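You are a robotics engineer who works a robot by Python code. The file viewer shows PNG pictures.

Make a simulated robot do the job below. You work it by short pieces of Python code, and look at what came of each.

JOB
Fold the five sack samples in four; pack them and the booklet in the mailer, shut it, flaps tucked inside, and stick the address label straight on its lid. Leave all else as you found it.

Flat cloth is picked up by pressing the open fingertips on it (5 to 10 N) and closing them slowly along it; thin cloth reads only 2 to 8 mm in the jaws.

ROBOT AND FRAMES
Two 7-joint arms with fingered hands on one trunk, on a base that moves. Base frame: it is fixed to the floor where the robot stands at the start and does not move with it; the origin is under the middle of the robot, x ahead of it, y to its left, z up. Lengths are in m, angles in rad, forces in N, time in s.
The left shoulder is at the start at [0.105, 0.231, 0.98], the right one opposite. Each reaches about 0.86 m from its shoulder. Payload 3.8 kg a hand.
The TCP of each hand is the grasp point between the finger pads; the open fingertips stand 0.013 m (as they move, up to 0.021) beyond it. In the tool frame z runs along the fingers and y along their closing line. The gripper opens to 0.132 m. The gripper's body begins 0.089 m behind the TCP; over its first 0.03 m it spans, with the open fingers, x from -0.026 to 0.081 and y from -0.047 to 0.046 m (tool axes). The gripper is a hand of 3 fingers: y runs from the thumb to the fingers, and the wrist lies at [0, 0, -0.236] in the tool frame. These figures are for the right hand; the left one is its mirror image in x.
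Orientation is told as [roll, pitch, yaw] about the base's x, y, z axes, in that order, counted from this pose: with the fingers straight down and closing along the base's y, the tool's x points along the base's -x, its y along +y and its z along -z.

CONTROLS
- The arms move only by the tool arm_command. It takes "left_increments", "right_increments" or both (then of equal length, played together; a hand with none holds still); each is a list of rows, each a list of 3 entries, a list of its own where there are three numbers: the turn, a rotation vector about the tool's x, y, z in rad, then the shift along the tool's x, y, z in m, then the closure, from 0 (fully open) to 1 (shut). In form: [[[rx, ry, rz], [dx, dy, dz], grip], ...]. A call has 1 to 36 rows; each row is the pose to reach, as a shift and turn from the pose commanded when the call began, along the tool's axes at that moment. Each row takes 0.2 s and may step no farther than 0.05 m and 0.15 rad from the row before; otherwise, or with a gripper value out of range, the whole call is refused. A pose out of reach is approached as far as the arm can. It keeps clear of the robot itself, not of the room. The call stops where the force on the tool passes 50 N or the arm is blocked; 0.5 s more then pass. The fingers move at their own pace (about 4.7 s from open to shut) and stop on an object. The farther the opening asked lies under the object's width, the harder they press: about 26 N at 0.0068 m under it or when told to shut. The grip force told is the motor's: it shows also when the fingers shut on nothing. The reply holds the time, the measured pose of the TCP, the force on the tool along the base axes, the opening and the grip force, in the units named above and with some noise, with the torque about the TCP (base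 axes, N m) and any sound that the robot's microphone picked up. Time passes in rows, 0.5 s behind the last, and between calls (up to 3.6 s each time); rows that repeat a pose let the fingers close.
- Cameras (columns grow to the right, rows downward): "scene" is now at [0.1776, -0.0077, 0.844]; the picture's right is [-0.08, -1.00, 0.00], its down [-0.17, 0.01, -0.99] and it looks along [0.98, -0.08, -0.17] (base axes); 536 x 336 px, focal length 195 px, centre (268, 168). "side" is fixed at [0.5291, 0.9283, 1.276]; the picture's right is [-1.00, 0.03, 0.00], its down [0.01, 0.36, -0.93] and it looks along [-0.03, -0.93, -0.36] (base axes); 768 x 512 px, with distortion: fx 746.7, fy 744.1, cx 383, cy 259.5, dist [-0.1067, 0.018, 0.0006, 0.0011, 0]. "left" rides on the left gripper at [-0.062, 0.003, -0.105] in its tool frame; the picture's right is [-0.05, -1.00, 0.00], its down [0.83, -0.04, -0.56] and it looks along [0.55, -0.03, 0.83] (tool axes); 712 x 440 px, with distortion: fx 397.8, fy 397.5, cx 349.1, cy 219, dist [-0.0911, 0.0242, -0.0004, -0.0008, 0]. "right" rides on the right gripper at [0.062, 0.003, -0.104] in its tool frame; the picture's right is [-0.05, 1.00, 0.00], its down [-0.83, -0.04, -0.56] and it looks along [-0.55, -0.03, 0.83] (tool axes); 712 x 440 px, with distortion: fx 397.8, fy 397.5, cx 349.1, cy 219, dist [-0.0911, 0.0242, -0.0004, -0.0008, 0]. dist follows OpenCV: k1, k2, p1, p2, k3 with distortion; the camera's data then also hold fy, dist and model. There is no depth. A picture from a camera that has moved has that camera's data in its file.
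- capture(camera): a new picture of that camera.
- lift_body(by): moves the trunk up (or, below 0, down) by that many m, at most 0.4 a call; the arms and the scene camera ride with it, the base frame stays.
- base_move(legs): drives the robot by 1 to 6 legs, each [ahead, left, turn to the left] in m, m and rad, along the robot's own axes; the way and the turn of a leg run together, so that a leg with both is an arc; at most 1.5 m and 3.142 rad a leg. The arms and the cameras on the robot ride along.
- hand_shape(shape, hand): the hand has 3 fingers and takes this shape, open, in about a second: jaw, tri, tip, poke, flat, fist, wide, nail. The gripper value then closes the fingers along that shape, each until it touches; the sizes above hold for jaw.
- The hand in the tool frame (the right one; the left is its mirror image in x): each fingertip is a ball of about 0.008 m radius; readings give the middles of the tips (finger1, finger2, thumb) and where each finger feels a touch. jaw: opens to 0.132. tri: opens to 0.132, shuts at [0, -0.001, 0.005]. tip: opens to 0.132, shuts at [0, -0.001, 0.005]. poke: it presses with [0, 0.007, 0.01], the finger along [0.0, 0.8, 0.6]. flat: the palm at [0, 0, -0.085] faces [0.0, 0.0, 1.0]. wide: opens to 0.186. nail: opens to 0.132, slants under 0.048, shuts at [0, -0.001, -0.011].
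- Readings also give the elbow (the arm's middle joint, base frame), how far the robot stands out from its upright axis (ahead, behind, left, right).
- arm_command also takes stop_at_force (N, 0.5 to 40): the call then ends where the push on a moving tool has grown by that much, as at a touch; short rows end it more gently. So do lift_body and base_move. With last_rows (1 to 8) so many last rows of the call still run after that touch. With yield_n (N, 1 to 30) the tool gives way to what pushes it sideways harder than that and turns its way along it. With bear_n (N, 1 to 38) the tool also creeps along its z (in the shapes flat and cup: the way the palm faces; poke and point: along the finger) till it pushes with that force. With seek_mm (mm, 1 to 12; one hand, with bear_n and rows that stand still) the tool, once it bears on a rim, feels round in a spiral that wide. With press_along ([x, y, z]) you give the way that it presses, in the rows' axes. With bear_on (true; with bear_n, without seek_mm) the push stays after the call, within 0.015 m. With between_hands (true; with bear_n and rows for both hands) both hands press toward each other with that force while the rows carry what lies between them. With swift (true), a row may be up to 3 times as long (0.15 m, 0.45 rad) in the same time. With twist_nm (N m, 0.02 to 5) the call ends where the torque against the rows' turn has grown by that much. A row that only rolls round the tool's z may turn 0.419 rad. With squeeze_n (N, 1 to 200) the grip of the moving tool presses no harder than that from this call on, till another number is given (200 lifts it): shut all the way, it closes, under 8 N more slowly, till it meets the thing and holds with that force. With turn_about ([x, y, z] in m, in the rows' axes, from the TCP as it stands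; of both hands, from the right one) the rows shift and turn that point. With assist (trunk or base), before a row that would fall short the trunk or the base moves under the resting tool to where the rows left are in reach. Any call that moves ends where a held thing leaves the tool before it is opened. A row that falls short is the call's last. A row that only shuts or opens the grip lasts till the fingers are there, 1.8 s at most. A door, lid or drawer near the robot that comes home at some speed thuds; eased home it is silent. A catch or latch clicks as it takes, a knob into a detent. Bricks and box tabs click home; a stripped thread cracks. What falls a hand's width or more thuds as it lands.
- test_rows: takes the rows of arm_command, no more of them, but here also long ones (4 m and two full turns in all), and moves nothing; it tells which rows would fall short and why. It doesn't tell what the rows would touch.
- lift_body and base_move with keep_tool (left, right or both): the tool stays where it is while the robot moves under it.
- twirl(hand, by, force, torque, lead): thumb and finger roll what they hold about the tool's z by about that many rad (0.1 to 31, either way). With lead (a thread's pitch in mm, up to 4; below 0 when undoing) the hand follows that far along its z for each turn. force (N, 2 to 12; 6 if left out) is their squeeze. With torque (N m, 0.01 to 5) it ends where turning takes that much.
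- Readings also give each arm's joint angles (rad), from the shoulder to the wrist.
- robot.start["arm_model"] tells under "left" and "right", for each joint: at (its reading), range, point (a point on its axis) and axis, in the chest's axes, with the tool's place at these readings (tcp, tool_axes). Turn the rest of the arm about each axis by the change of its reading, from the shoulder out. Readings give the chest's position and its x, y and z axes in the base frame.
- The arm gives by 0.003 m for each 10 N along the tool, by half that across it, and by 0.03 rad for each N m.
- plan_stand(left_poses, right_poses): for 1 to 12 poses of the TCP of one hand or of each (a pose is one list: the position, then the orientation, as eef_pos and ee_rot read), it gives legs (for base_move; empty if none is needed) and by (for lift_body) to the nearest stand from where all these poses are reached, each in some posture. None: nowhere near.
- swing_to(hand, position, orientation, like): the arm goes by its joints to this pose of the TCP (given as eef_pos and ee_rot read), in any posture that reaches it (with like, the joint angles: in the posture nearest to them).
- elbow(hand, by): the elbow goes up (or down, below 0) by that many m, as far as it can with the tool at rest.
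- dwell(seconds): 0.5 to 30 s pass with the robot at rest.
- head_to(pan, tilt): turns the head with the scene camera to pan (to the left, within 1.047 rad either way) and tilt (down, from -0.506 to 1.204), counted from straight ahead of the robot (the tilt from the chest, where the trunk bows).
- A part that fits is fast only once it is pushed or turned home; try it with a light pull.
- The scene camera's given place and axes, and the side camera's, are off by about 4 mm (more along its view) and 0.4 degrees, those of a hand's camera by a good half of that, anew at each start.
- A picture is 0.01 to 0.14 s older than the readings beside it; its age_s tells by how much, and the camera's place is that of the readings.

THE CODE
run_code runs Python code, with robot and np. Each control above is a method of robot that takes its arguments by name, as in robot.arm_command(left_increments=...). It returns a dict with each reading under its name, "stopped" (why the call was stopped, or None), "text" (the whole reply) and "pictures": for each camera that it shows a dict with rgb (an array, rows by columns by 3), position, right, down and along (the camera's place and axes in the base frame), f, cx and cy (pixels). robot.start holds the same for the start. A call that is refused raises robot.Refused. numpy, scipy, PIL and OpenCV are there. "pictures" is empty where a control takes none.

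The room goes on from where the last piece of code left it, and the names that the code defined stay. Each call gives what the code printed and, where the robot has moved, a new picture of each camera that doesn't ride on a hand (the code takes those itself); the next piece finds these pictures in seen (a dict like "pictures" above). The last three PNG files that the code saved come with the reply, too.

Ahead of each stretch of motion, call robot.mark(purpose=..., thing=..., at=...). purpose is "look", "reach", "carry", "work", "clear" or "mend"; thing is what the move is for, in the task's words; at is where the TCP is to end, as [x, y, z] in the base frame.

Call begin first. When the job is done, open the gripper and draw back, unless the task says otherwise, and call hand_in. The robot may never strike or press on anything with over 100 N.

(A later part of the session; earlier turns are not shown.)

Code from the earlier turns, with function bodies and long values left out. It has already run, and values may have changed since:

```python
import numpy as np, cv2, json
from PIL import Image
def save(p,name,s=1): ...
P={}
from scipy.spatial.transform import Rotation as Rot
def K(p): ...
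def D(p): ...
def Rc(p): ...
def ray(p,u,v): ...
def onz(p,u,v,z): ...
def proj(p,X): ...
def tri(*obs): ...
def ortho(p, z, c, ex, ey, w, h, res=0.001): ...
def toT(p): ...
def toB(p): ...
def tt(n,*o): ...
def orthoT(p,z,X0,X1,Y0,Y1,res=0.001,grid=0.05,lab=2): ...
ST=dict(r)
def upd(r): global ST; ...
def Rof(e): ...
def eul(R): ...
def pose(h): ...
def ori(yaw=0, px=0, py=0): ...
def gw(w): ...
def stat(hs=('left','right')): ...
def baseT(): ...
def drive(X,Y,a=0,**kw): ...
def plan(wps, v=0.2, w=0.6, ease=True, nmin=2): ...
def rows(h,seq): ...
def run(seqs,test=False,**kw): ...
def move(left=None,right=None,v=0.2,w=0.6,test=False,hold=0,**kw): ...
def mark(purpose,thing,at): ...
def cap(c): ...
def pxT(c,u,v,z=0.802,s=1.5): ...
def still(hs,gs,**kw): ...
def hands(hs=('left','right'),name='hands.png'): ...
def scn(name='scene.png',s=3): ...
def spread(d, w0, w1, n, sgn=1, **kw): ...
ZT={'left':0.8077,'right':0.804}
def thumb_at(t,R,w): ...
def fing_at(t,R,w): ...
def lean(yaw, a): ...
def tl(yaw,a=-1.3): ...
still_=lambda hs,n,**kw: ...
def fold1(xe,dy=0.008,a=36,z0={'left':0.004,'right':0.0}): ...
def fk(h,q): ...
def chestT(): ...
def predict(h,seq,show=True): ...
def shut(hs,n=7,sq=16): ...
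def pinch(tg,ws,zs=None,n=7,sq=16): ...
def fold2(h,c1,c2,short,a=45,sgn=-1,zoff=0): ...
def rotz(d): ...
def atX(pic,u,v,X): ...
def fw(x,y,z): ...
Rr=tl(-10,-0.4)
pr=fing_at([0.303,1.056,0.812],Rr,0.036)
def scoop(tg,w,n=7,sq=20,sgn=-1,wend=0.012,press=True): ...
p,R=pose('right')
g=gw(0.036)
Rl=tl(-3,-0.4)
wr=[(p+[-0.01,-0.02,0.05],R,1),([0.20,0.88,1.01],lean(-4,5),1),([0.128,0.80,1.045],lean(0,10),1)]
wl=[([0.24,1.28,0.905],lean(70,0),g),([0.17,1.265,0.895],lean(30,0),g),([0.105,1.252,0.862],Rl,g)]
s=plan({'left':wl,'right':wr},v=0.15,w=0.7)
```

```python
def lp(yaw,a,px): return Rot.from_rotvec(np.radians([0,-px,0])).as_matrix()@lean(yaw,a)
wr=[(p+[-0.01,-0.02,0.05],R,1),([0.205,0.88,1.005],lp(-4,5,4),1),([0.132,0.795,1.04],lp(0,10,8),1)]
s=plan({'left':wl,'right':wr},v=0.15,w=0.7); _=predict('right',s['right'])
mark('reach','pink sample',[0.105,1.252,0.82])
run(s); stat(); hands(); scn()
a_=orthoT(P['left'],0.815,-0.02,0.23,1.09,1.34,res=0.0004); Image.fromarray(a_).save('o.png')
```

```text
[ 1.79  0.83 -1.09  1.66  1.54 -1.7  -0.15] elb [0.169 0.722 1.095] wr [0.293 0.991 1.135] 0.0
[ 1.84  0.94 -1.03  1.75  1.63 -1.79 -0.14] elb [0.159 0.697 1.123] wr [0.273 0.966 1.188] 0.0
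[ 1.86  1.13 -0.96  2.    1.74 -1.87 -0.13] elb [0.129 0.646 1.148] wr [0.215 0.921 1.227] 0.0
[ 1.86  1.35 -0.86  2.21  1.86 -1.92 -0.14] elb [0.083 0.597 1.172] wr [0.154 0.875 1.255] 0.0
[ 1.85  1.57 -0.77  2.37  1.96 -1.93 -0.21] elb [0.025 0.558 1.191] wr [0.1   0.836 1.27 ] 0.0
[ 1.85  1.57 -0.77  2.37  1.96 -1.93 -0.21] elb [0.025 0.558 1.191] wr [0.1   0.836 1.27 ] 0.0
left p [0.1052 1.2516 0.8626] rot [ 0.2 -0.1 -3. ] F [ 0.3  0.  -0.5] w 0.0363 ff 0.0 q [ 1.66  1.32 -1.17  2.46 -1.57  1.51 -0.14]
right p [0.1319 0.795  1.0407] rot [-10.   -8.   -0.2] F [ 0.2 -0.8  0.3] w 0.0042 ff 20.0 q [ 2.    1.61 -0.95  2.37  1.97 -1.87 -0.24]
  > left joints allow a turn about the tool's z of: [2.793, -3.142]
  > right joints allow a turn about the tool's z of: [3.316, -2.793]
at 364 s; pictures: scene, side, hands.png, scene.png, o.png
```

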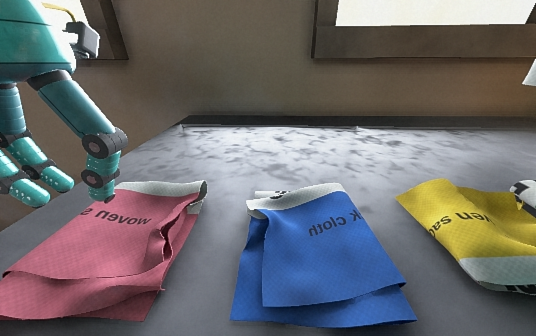

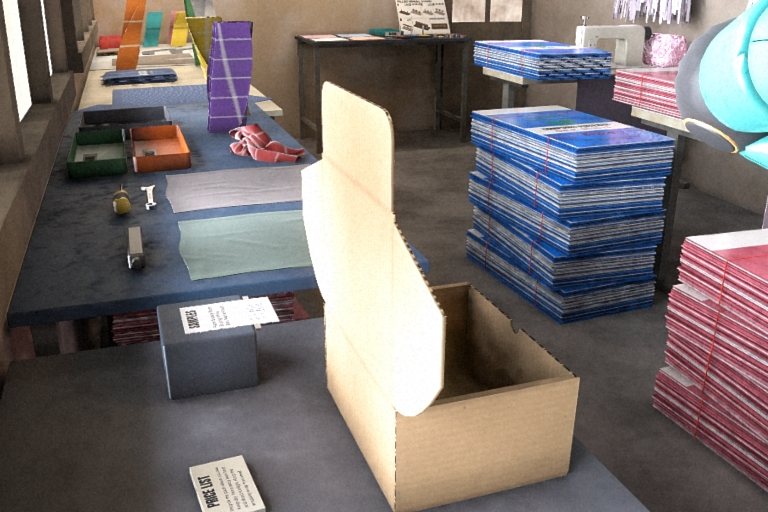

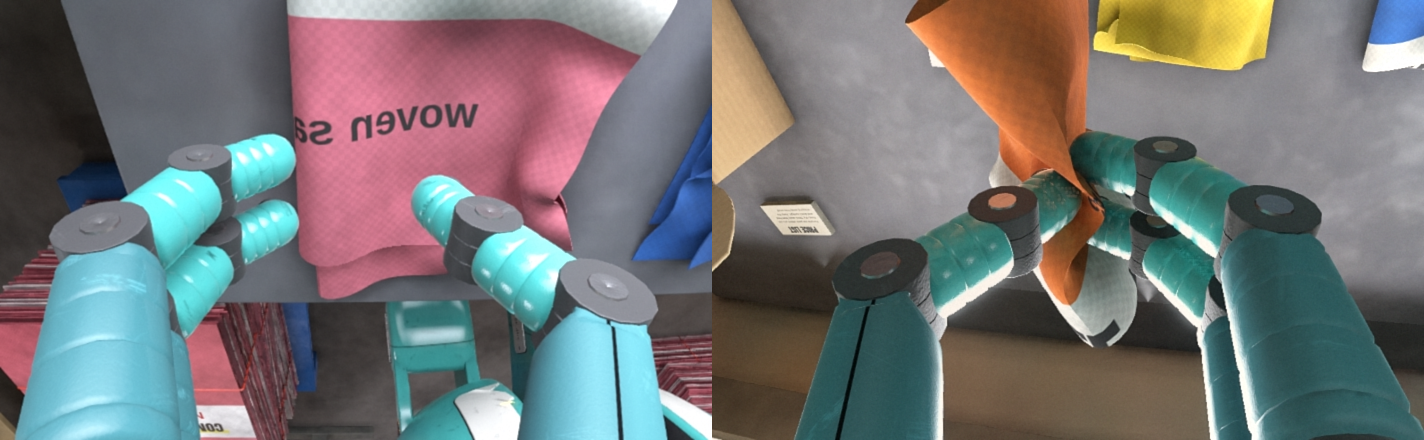

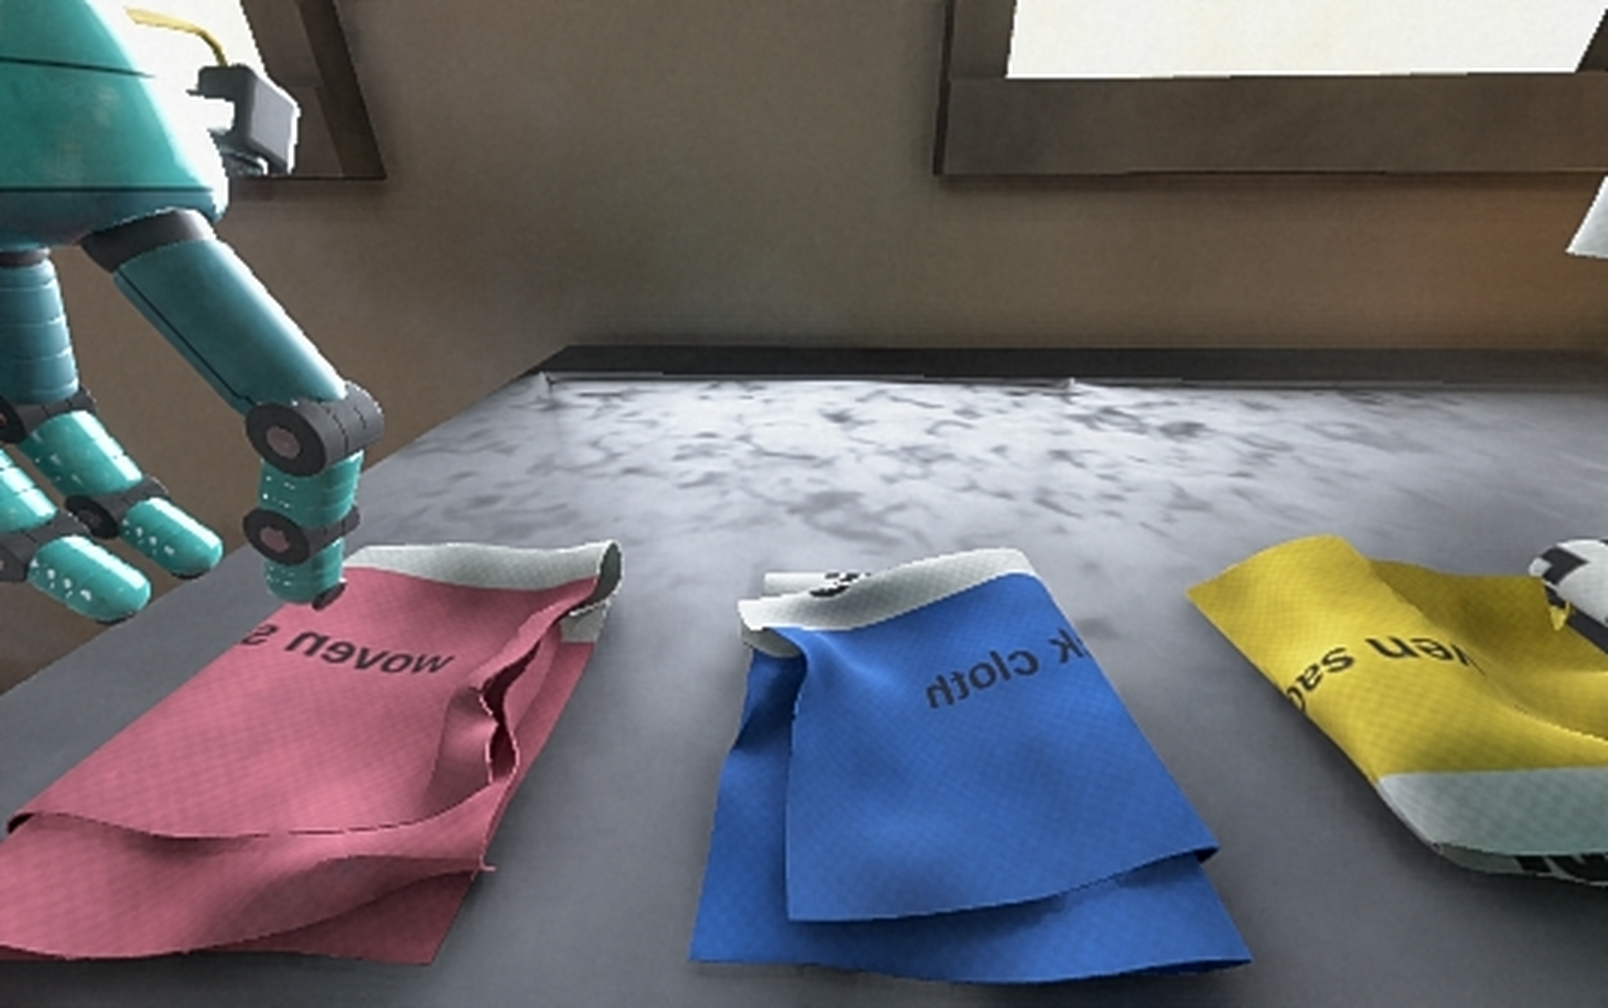

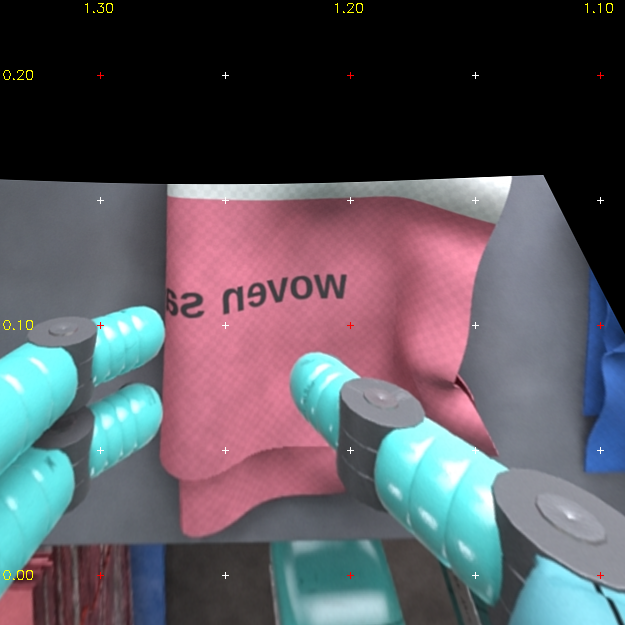

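```python
P_book1=P['right']
Rl=tl(-1,-0.4); pl=fing_at([0.104,1.2835,0.816],Rl,0.04); print(pl)
mark('reach','pink sample',pl)
move(left=[([pl[0],pl[1],0.845],Rl,gw(0.04))],v=0.08)
r=scoop({'left':(pl[:2],Rl)},0.04); hands(); scn()
```

```text
[0.1035 1.2555 0.8208]
left p [0.1038 1.2552 0.8196] rot [ 0.1 -0.1 -0.9] F [-0.6 -0.   6.5] w 0.039 ff 0.1 q [ 1.56  1.3  -1.25  2.44 -1.72  1.45 -0.11]
  > left joints allow a turn about the tool's z of: [2.793, -3.142]
left p [0.1037 1.2419 0.8175] rot [ 0.5 -0.2 -0.9] F [1.1 1.9 7.9] w 0.0114 ff 20.0 q [ 1.57  1.24 -1.25  2.44 -1.73  1.47 -0.06]
  > left joints allow a turn about the tool's z of: [2.967, -3.142]
[[-0.0118, 0.0095, 0.0036], [0.0127, 0.0114, 0.0041], [0.0003, -0.0052, 0.0001]]
at 371 s; pictures: scene, side, hands.png, scene.png
```

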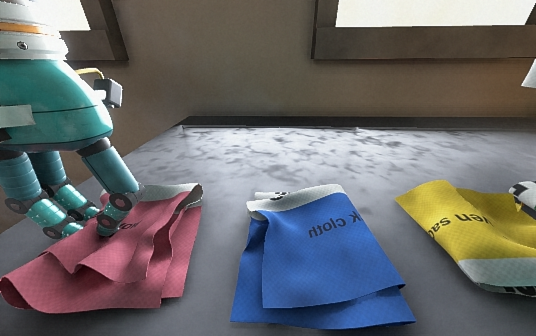

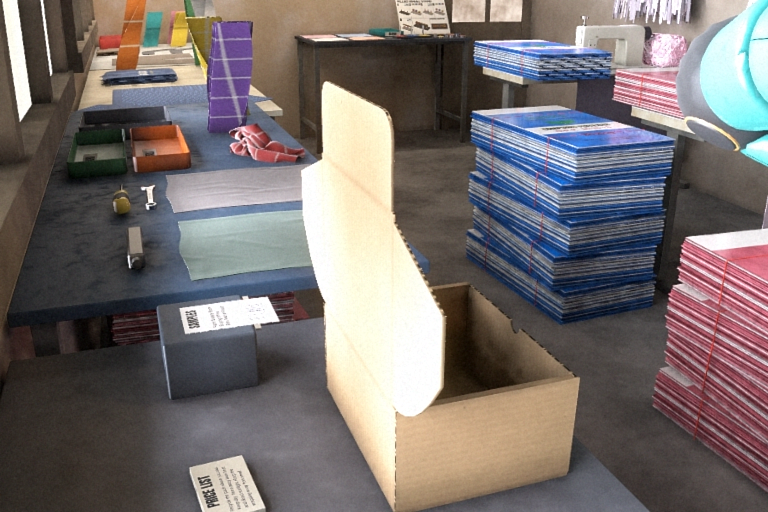

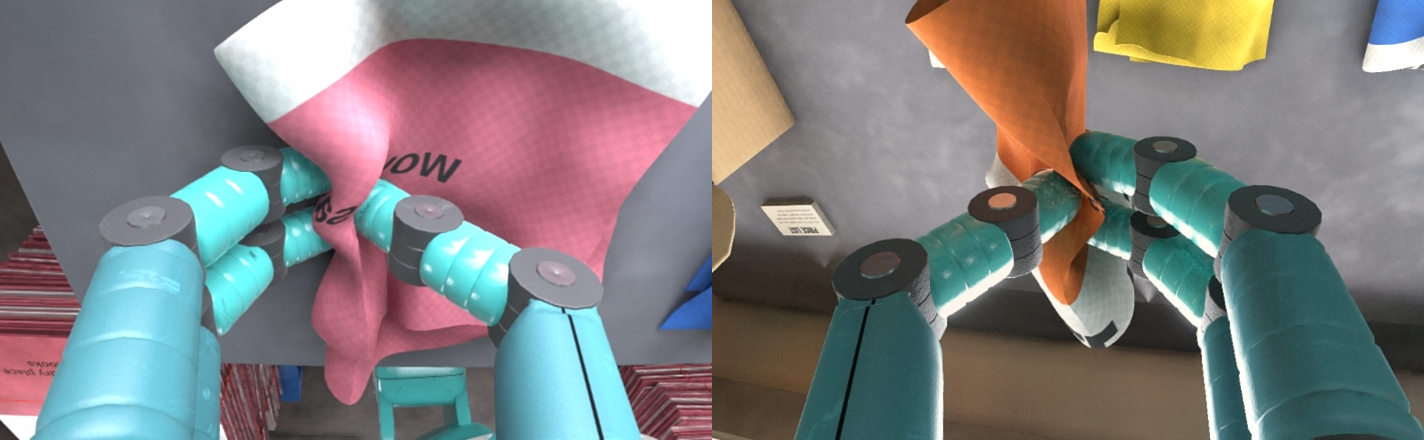

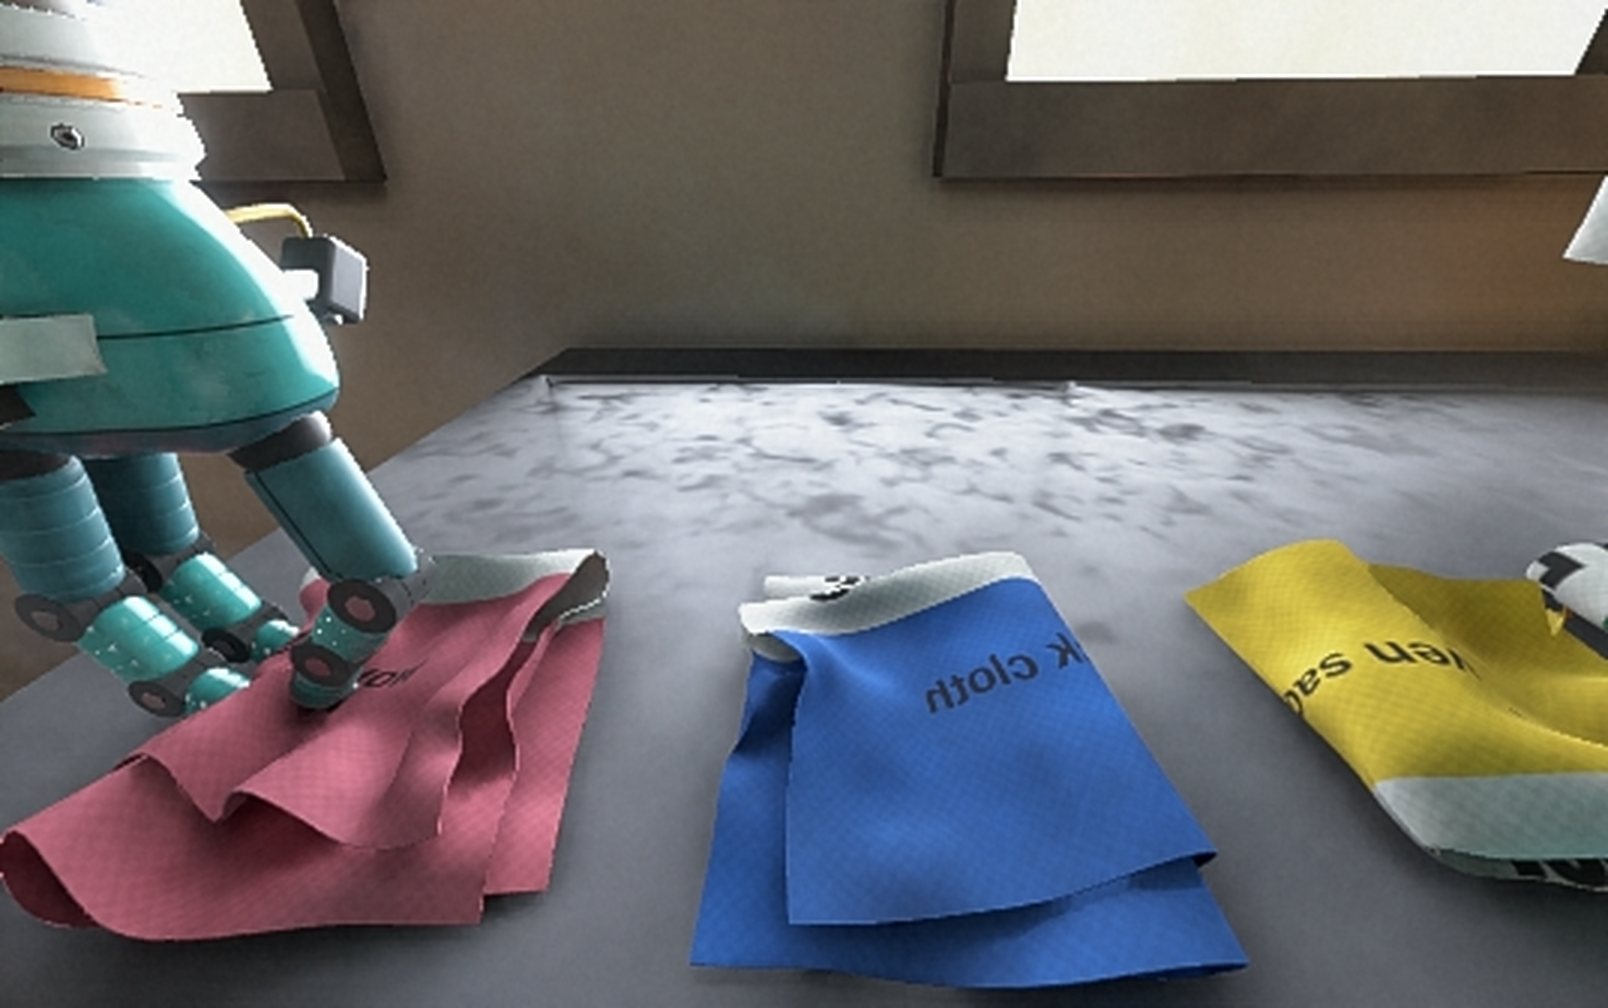

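```python
p,R=pose('left')
wl=[(p+[0.003,-0.003,0.025],R,1),(p+[0.014,-0.03,0.09],R,1),([0.122,1.19,0.975],lean(0,8),1)]
s=plan({'left':wl},v=0.1); _=predict('left',s['left'])
mark('carry','pink sample',wl[-1][0])
run(s); stat(); hands(); scn(); print(ST['text'])
```

```text
[ 1.59  1.24 -1.24  2.44 -1.7   1.48 -0.06] elb [0.062 1.533 1.095] wr [0.104 1.239 1.063] 0.0
[ 1.72  1.22 -1.16  2.41 -1.53  1.56 -0.04] elb [0.076 1.52  1.121] wr [0.113 1.223 1.115] 0.0
[ 1.82  1.2  -1.08  2.35 -1.37  1.58 -0.04] elb [0.082 1.51  1.145] wr [0.119 1.214 1.167] 0.0
[ 1.87  1.24 -0.99  2.31 -1.25  1.56 -0.06] elb [0.075 1.514 1.162] wr [0.122 1.223 1.209] 0.0
[ 1.87  1.24 -0.99  2.31 -1.25  1.56 -0.06] elb [0.075 1.514 1.162] wr [0.122 1.223 1.209] 0.0
left p [0.1212 1.1902 0.973 ] rot [-8.1  0.1 -0.3] F [ 0.4 -0.2 -1.4] w 0.0096 ff 19.5 q [ 1.87  1.24 -0.99  2.32 -1.24  1.56 -0.07]
right p [0.132  0.795  1.0406] rot [-10.   -7.9  -0.2] F [ 0.1 -0.3 -0.5] w 0.0042 ff 19.9 q [ 2.    1.61 -0.95  2.37  1.97 -1.87 -0.24]
  > left joints allow a turn about the tool's z of: [2.967, -3.142]
t: 373.0
left_eef_pos: [0.1749, 1.053, 0.973]
left_ee_rot: [-0.142, 0.001, 0.29]
left_force: [0.4, -0.1, -1.4]
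left_wrist_torque: [-0.01, 0.05, 0.0]
left_grip_width: 0.0096
left_finger_force: 19.5
left_shape: jaw
left_fingertips: [[-0.0119, 0.009, 0.0031], [0.0119, 0.0086, 0.0038], [0.0001, -0.0069, 0.0002]]
left_joint angles: [1.866, 1.239, -0.988, 2.316, -1.244, 1.559, -0.068]
left_elbow: [0.0368, 1.3501, 1.16]
right_eef_pos: [0.3002, 0.678, 1.0406]
right_ee_rot: [-0.175, -0.138, 0.291]
right_force: [0.2, -0.3, -0.5]
right_wrist_torque: [0.06, 0.04, 0.02]
right_grip_width: 0.0042
right_finger_force: 19.9
right_shape: jaw
right_fingertips: [[0.0118, 0.008, 0.004], [-0.0122, 0.0085, 0.0041], [-0.0009, -0.0046, 0.0007]]
right_joint angles: [2.002, 1.606, -0.949, 2.372, 1.97, -1.873, -0.237]
right_elbow: [0.257, 0.416, 1.207]
left joints allow a turn about the tool's z of: [2.967, -3.142]
trunk travel left (down, up): [-0.399, 0.083]
robot x, y, heading: [-0.1198, 0.8232, 0.331]
stands out: [0.44, 0.28, 0.51, 0.57]
chest position: [-0.0874, 0.8348, 1.0993]
chest axes: [[0.8637, 0.2976, -0.4068], [-0.3258, 0.9454, -0.0001], [0.3846, 0.1326, 0.9135]]
head pan, tilt: [0.002, 0.497]
at 373 s; pictures: scene, side, hands.png, scene.png
```

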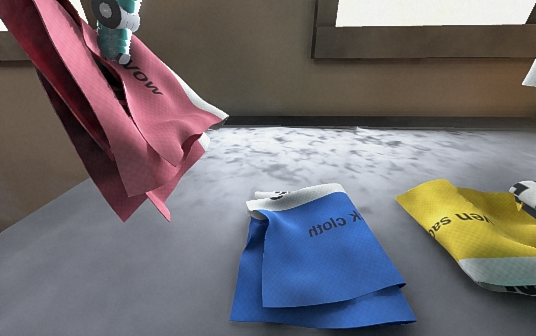

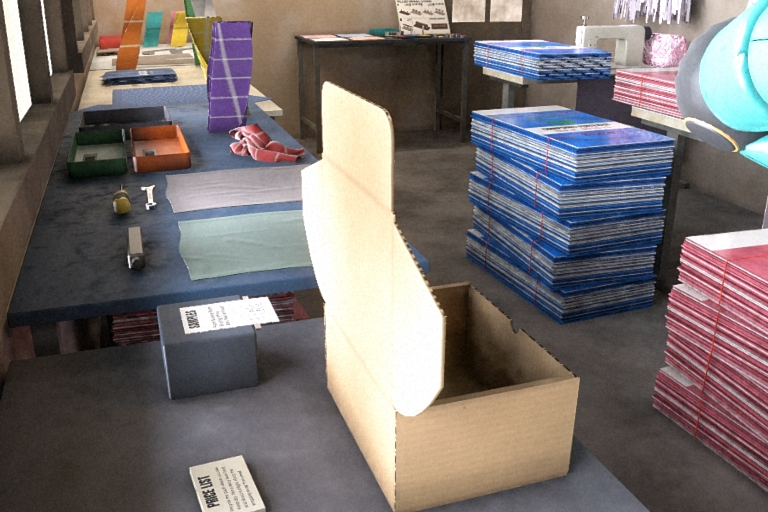

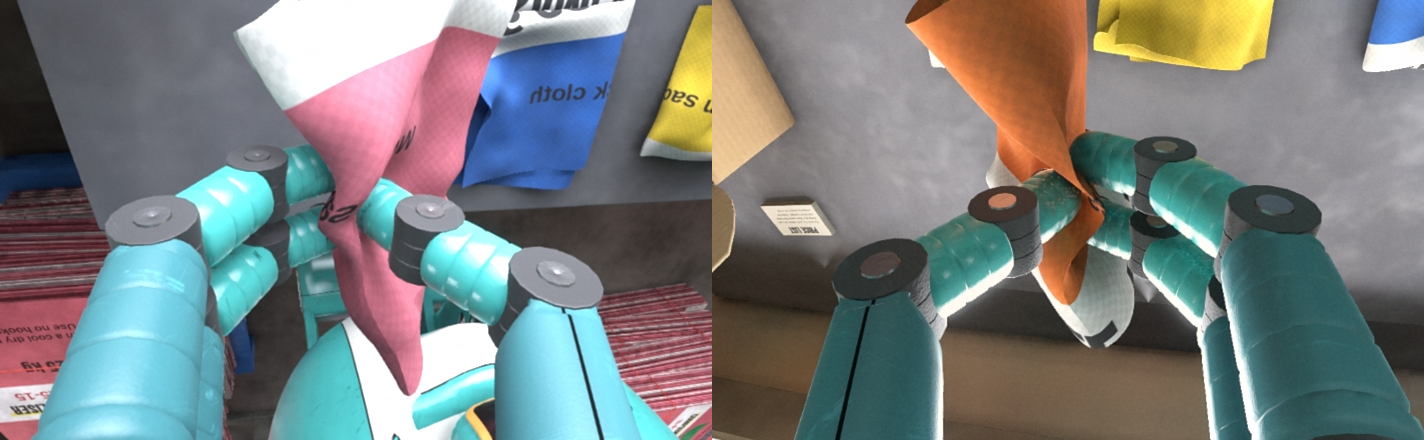

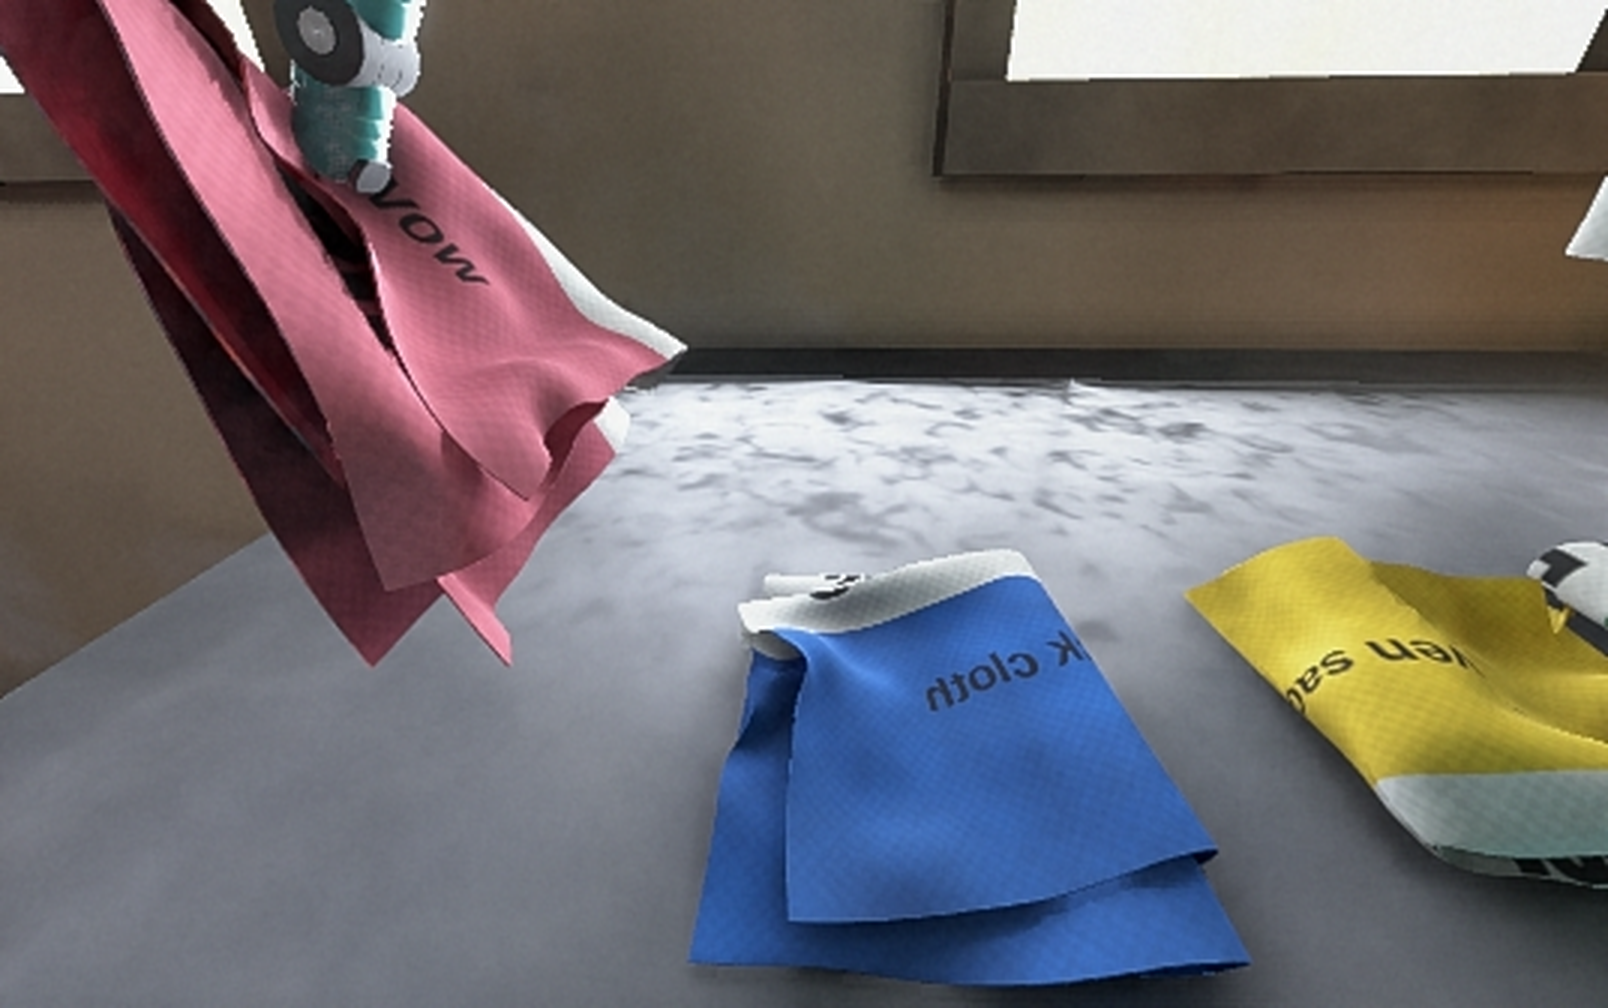

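```python
print(robot.start['stands out'] if 'stands out' in robot.start else [l for l in robot.start['text'].split('\n') if 'stands' in l])
Image.fromarray(P['right']['rgb'][160:270,20:160]).resize((1120,880),Image.LANCZOS).save('o.png')
cap('side'); Image.fromarray(P['side']['rgb'][430:512,170:290]).resize((1200,820),Image.LANCZOS).save('s.png')
```

```text
[0.48, 0.3, 0.5, 0.46]
at 373 s; pictures: o.png, s.png
```

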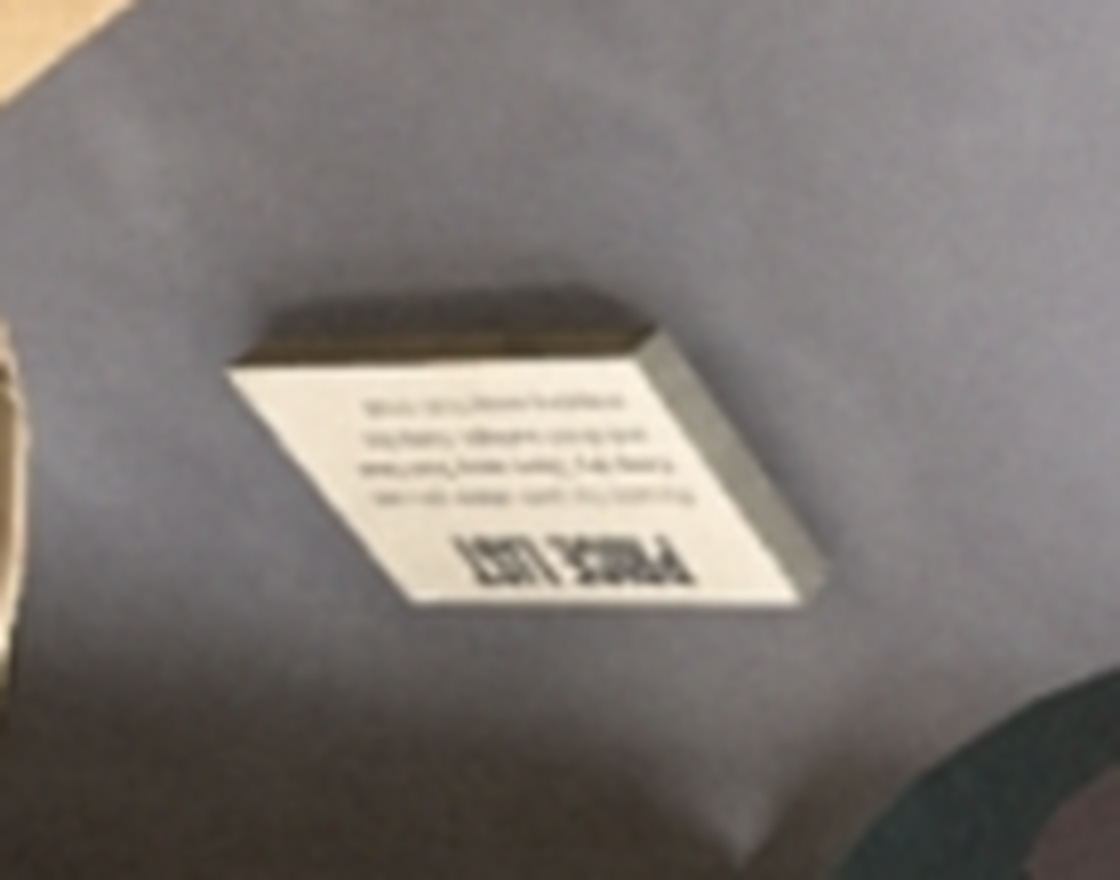

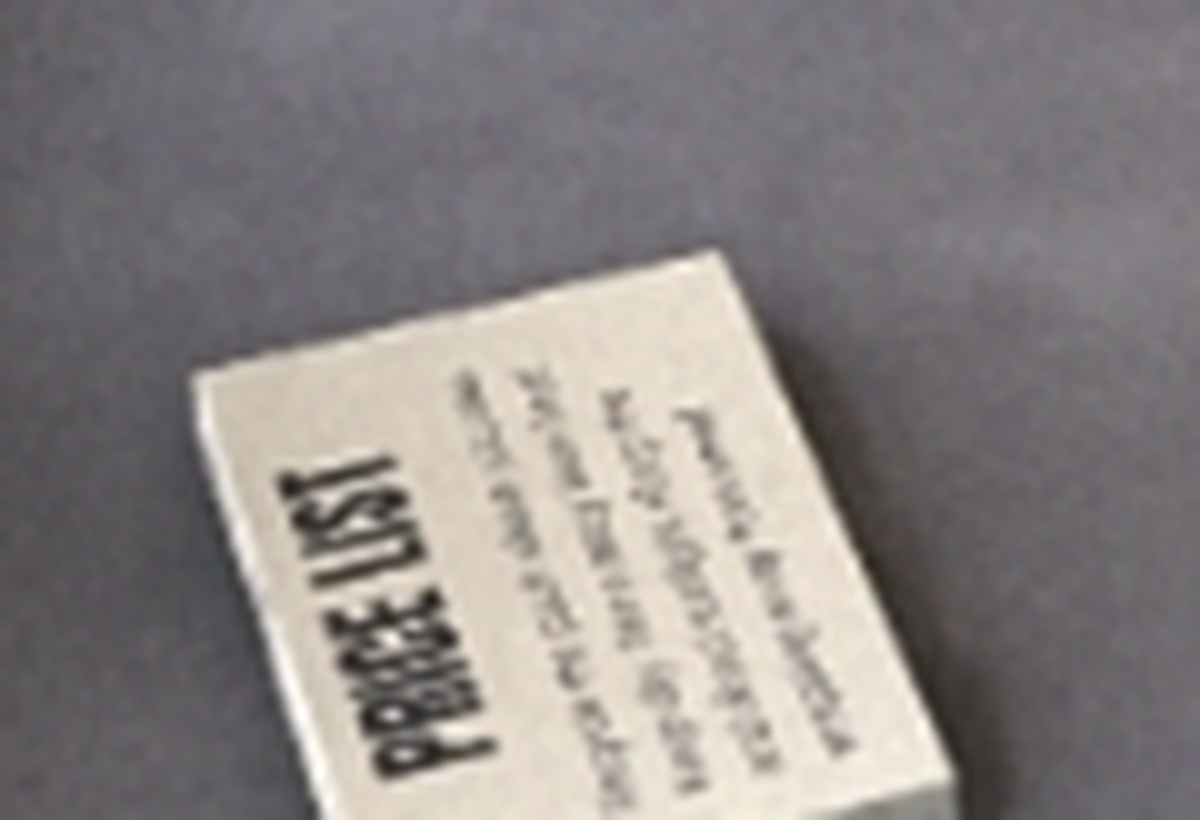

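```python
def rp(u,v): return (P['right'],20+u/8-0.5,160+v/8-0.5)
def sp(u,v): return (P['side'],170+u/10-0.5,430+v/10-0.5)
B1=tt('near right',rp(228,371),sp(717,250)); B2=tt('far right',rp(412,603),sp(192,375)); B3=tt('near left',rp(633,359),sp(953,778))
for uv in [(228,371),(412,603),(633,359),(802,603)]: print(toT(onz(*rp(*uv),0.814)))
print('bottom',toT(onz(*rp(660,322),0.804)),toT(onz(*rp(833,572),0.804)))
mark('carry','orange and pink samples',[0.11,0.28,1.04])
drive(-0.25,0.555,0.0); stat(); hands(); scn()
```

```text
near right [0.3589 0.3118 0.8069] [0.0014, 0.0014]
far right [0.4135 0.3172 0.8075] [0.001, 0.001]
near left [0.3507 0.4032 0.8077] [0.0016, 0.0016]
[0.3514 0.3252 0.814 ]
[0.4057 0.3289 0.814 ]
[0.344  0.4138 0.814 ]
[0.398  0.4174 0.814 ]
bottom [0.3445 0.4114 0.804 ] [0.4003 0.4159 0.804 ]
base [-0.2271  1.0474  0.035 ] stopped in leg 1: the robot was blocked (the scanner: something stands in the base's way); the commanded pose is now the measured one
STOPPED: stopped in leg 1: the robot was blocked (the scanner: something stands in the base's way); the commanded pose is now the measured one
left p [0.1217 1.1829 0.9726] rot [-8.1  0.2 -0.3] F [ 0.3 -0.2 -1.3] w 0.0075 ff 20.2 q [ 1.87  1.24 -0.99  2.32 -1.25  1.56 -0.07]
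right p [0.1323 0.7883 1.0404] rot [-10.   -7.9  -0.2] F [ 0.  -0.2 -0.4] w 0.0042 ff 20.0 q [ 2.    1.61 -0.95  2.37  1.97 -1.87 -0.24]
  > stops so far: 1
  > stopped in leg 1: the robot was blocked (the scanner: something stands in the base's way); the commanded pose is now the measured one
at 376 s; pictures: scene, side, hands.png, scene.png
```

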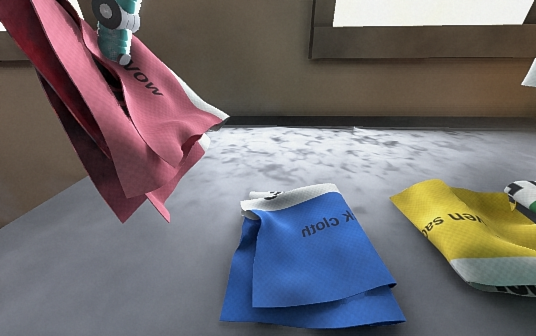

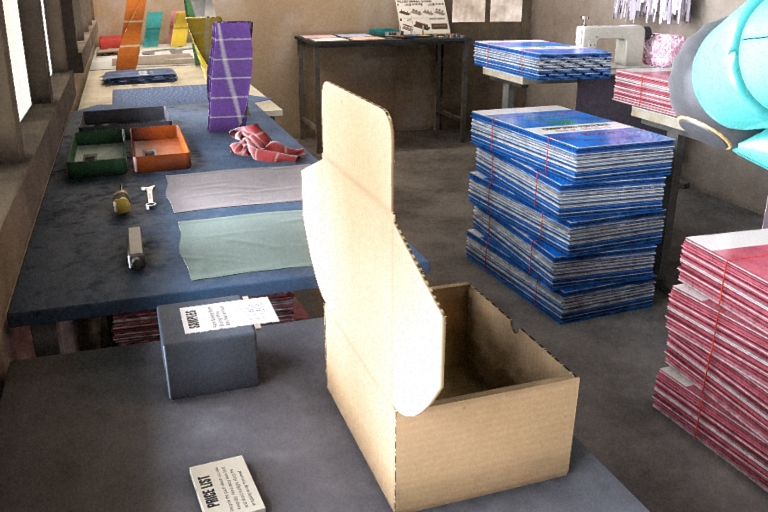

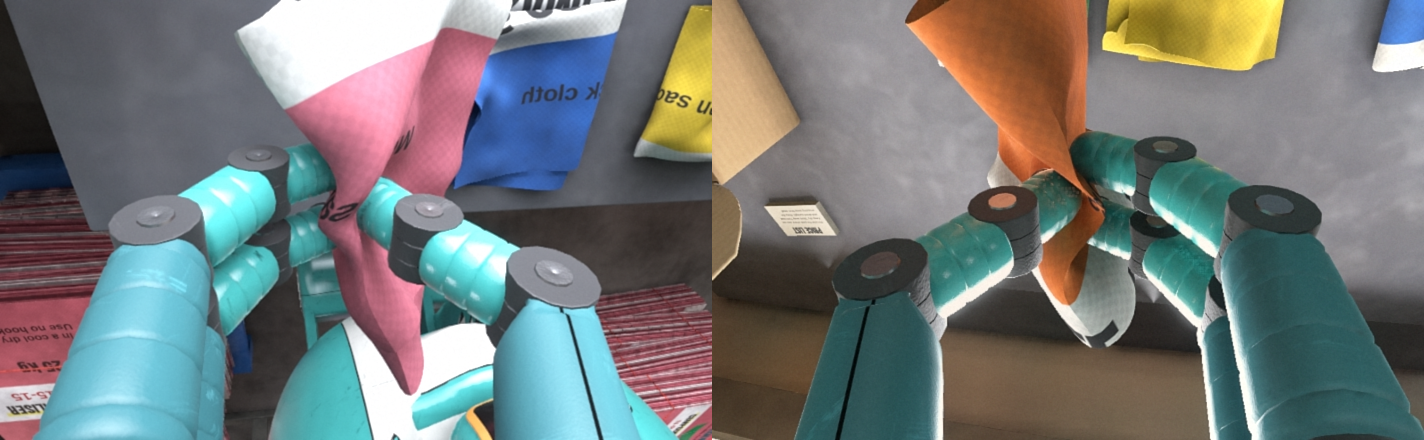

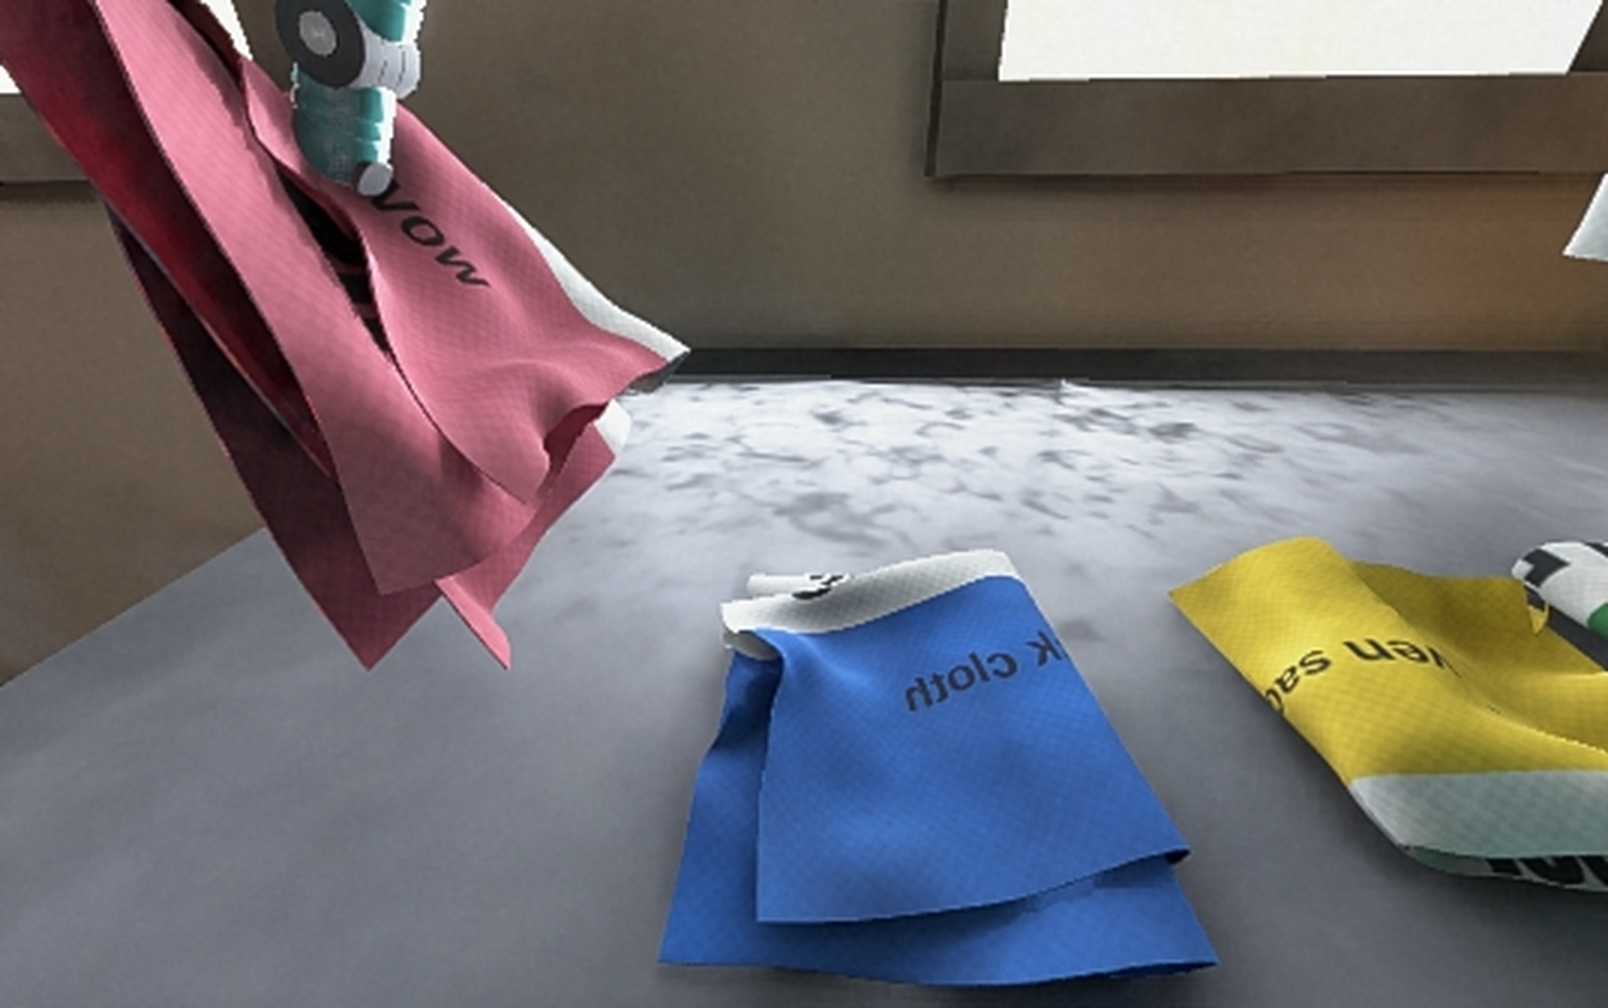

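```python
def drives(pts,**kw):
    b=baseT(); legs=[]
    for X,Y,a in pts:
        d=Rot.from_euler('z',-b[2]).apply([X-b[0],Y-b[1],0])[:2]; th=a-b[2]
        if abs(th)>1e-4:
            V=np.array([[np.sin(th),-(1-np.cos(th))],[1-np.cos(th),np.sin(th)]])/th; d=np.linalg.solve(V,d)
        legs.append([float(d[0]),float(d[1]),float(th)]); b=np.array([X,Y,a])
    upd(robot.base_move(legs=legs,**kw)); print('base',baseT(),ST['stopped'])
mark('carry','orange and pink samples',[0.08,0.28,1.04])
drives([(-0.28,1.045,0.0),(-0.28,0.555,0.0)]); stat(); hands(); scn()
```

```text
base [-0.2788  0.5465  0.01  ] None
left p [0.0749 0.6746 0.9724] rot [-8.1  0.2 -1.7] F [ 0.3 -0.2 -1.3] w 0.0075 ff 20.1 q [ 1.87  1.24 -0.99  2.32 -1.25  1.56 -0.07]
right p [0.0756 0.2797 1.0404] rot [-10.   -7.9  -1.6] F [-0.2 -0.7 -0.7] w 0.0042 ff 19.9 q [ 2.    1.61 -0.95  2.37  1.97 -1.87 -0.24]
  > stops so far: 1
at 382 s; pictures: scene, side, hands.png, scene.png
```

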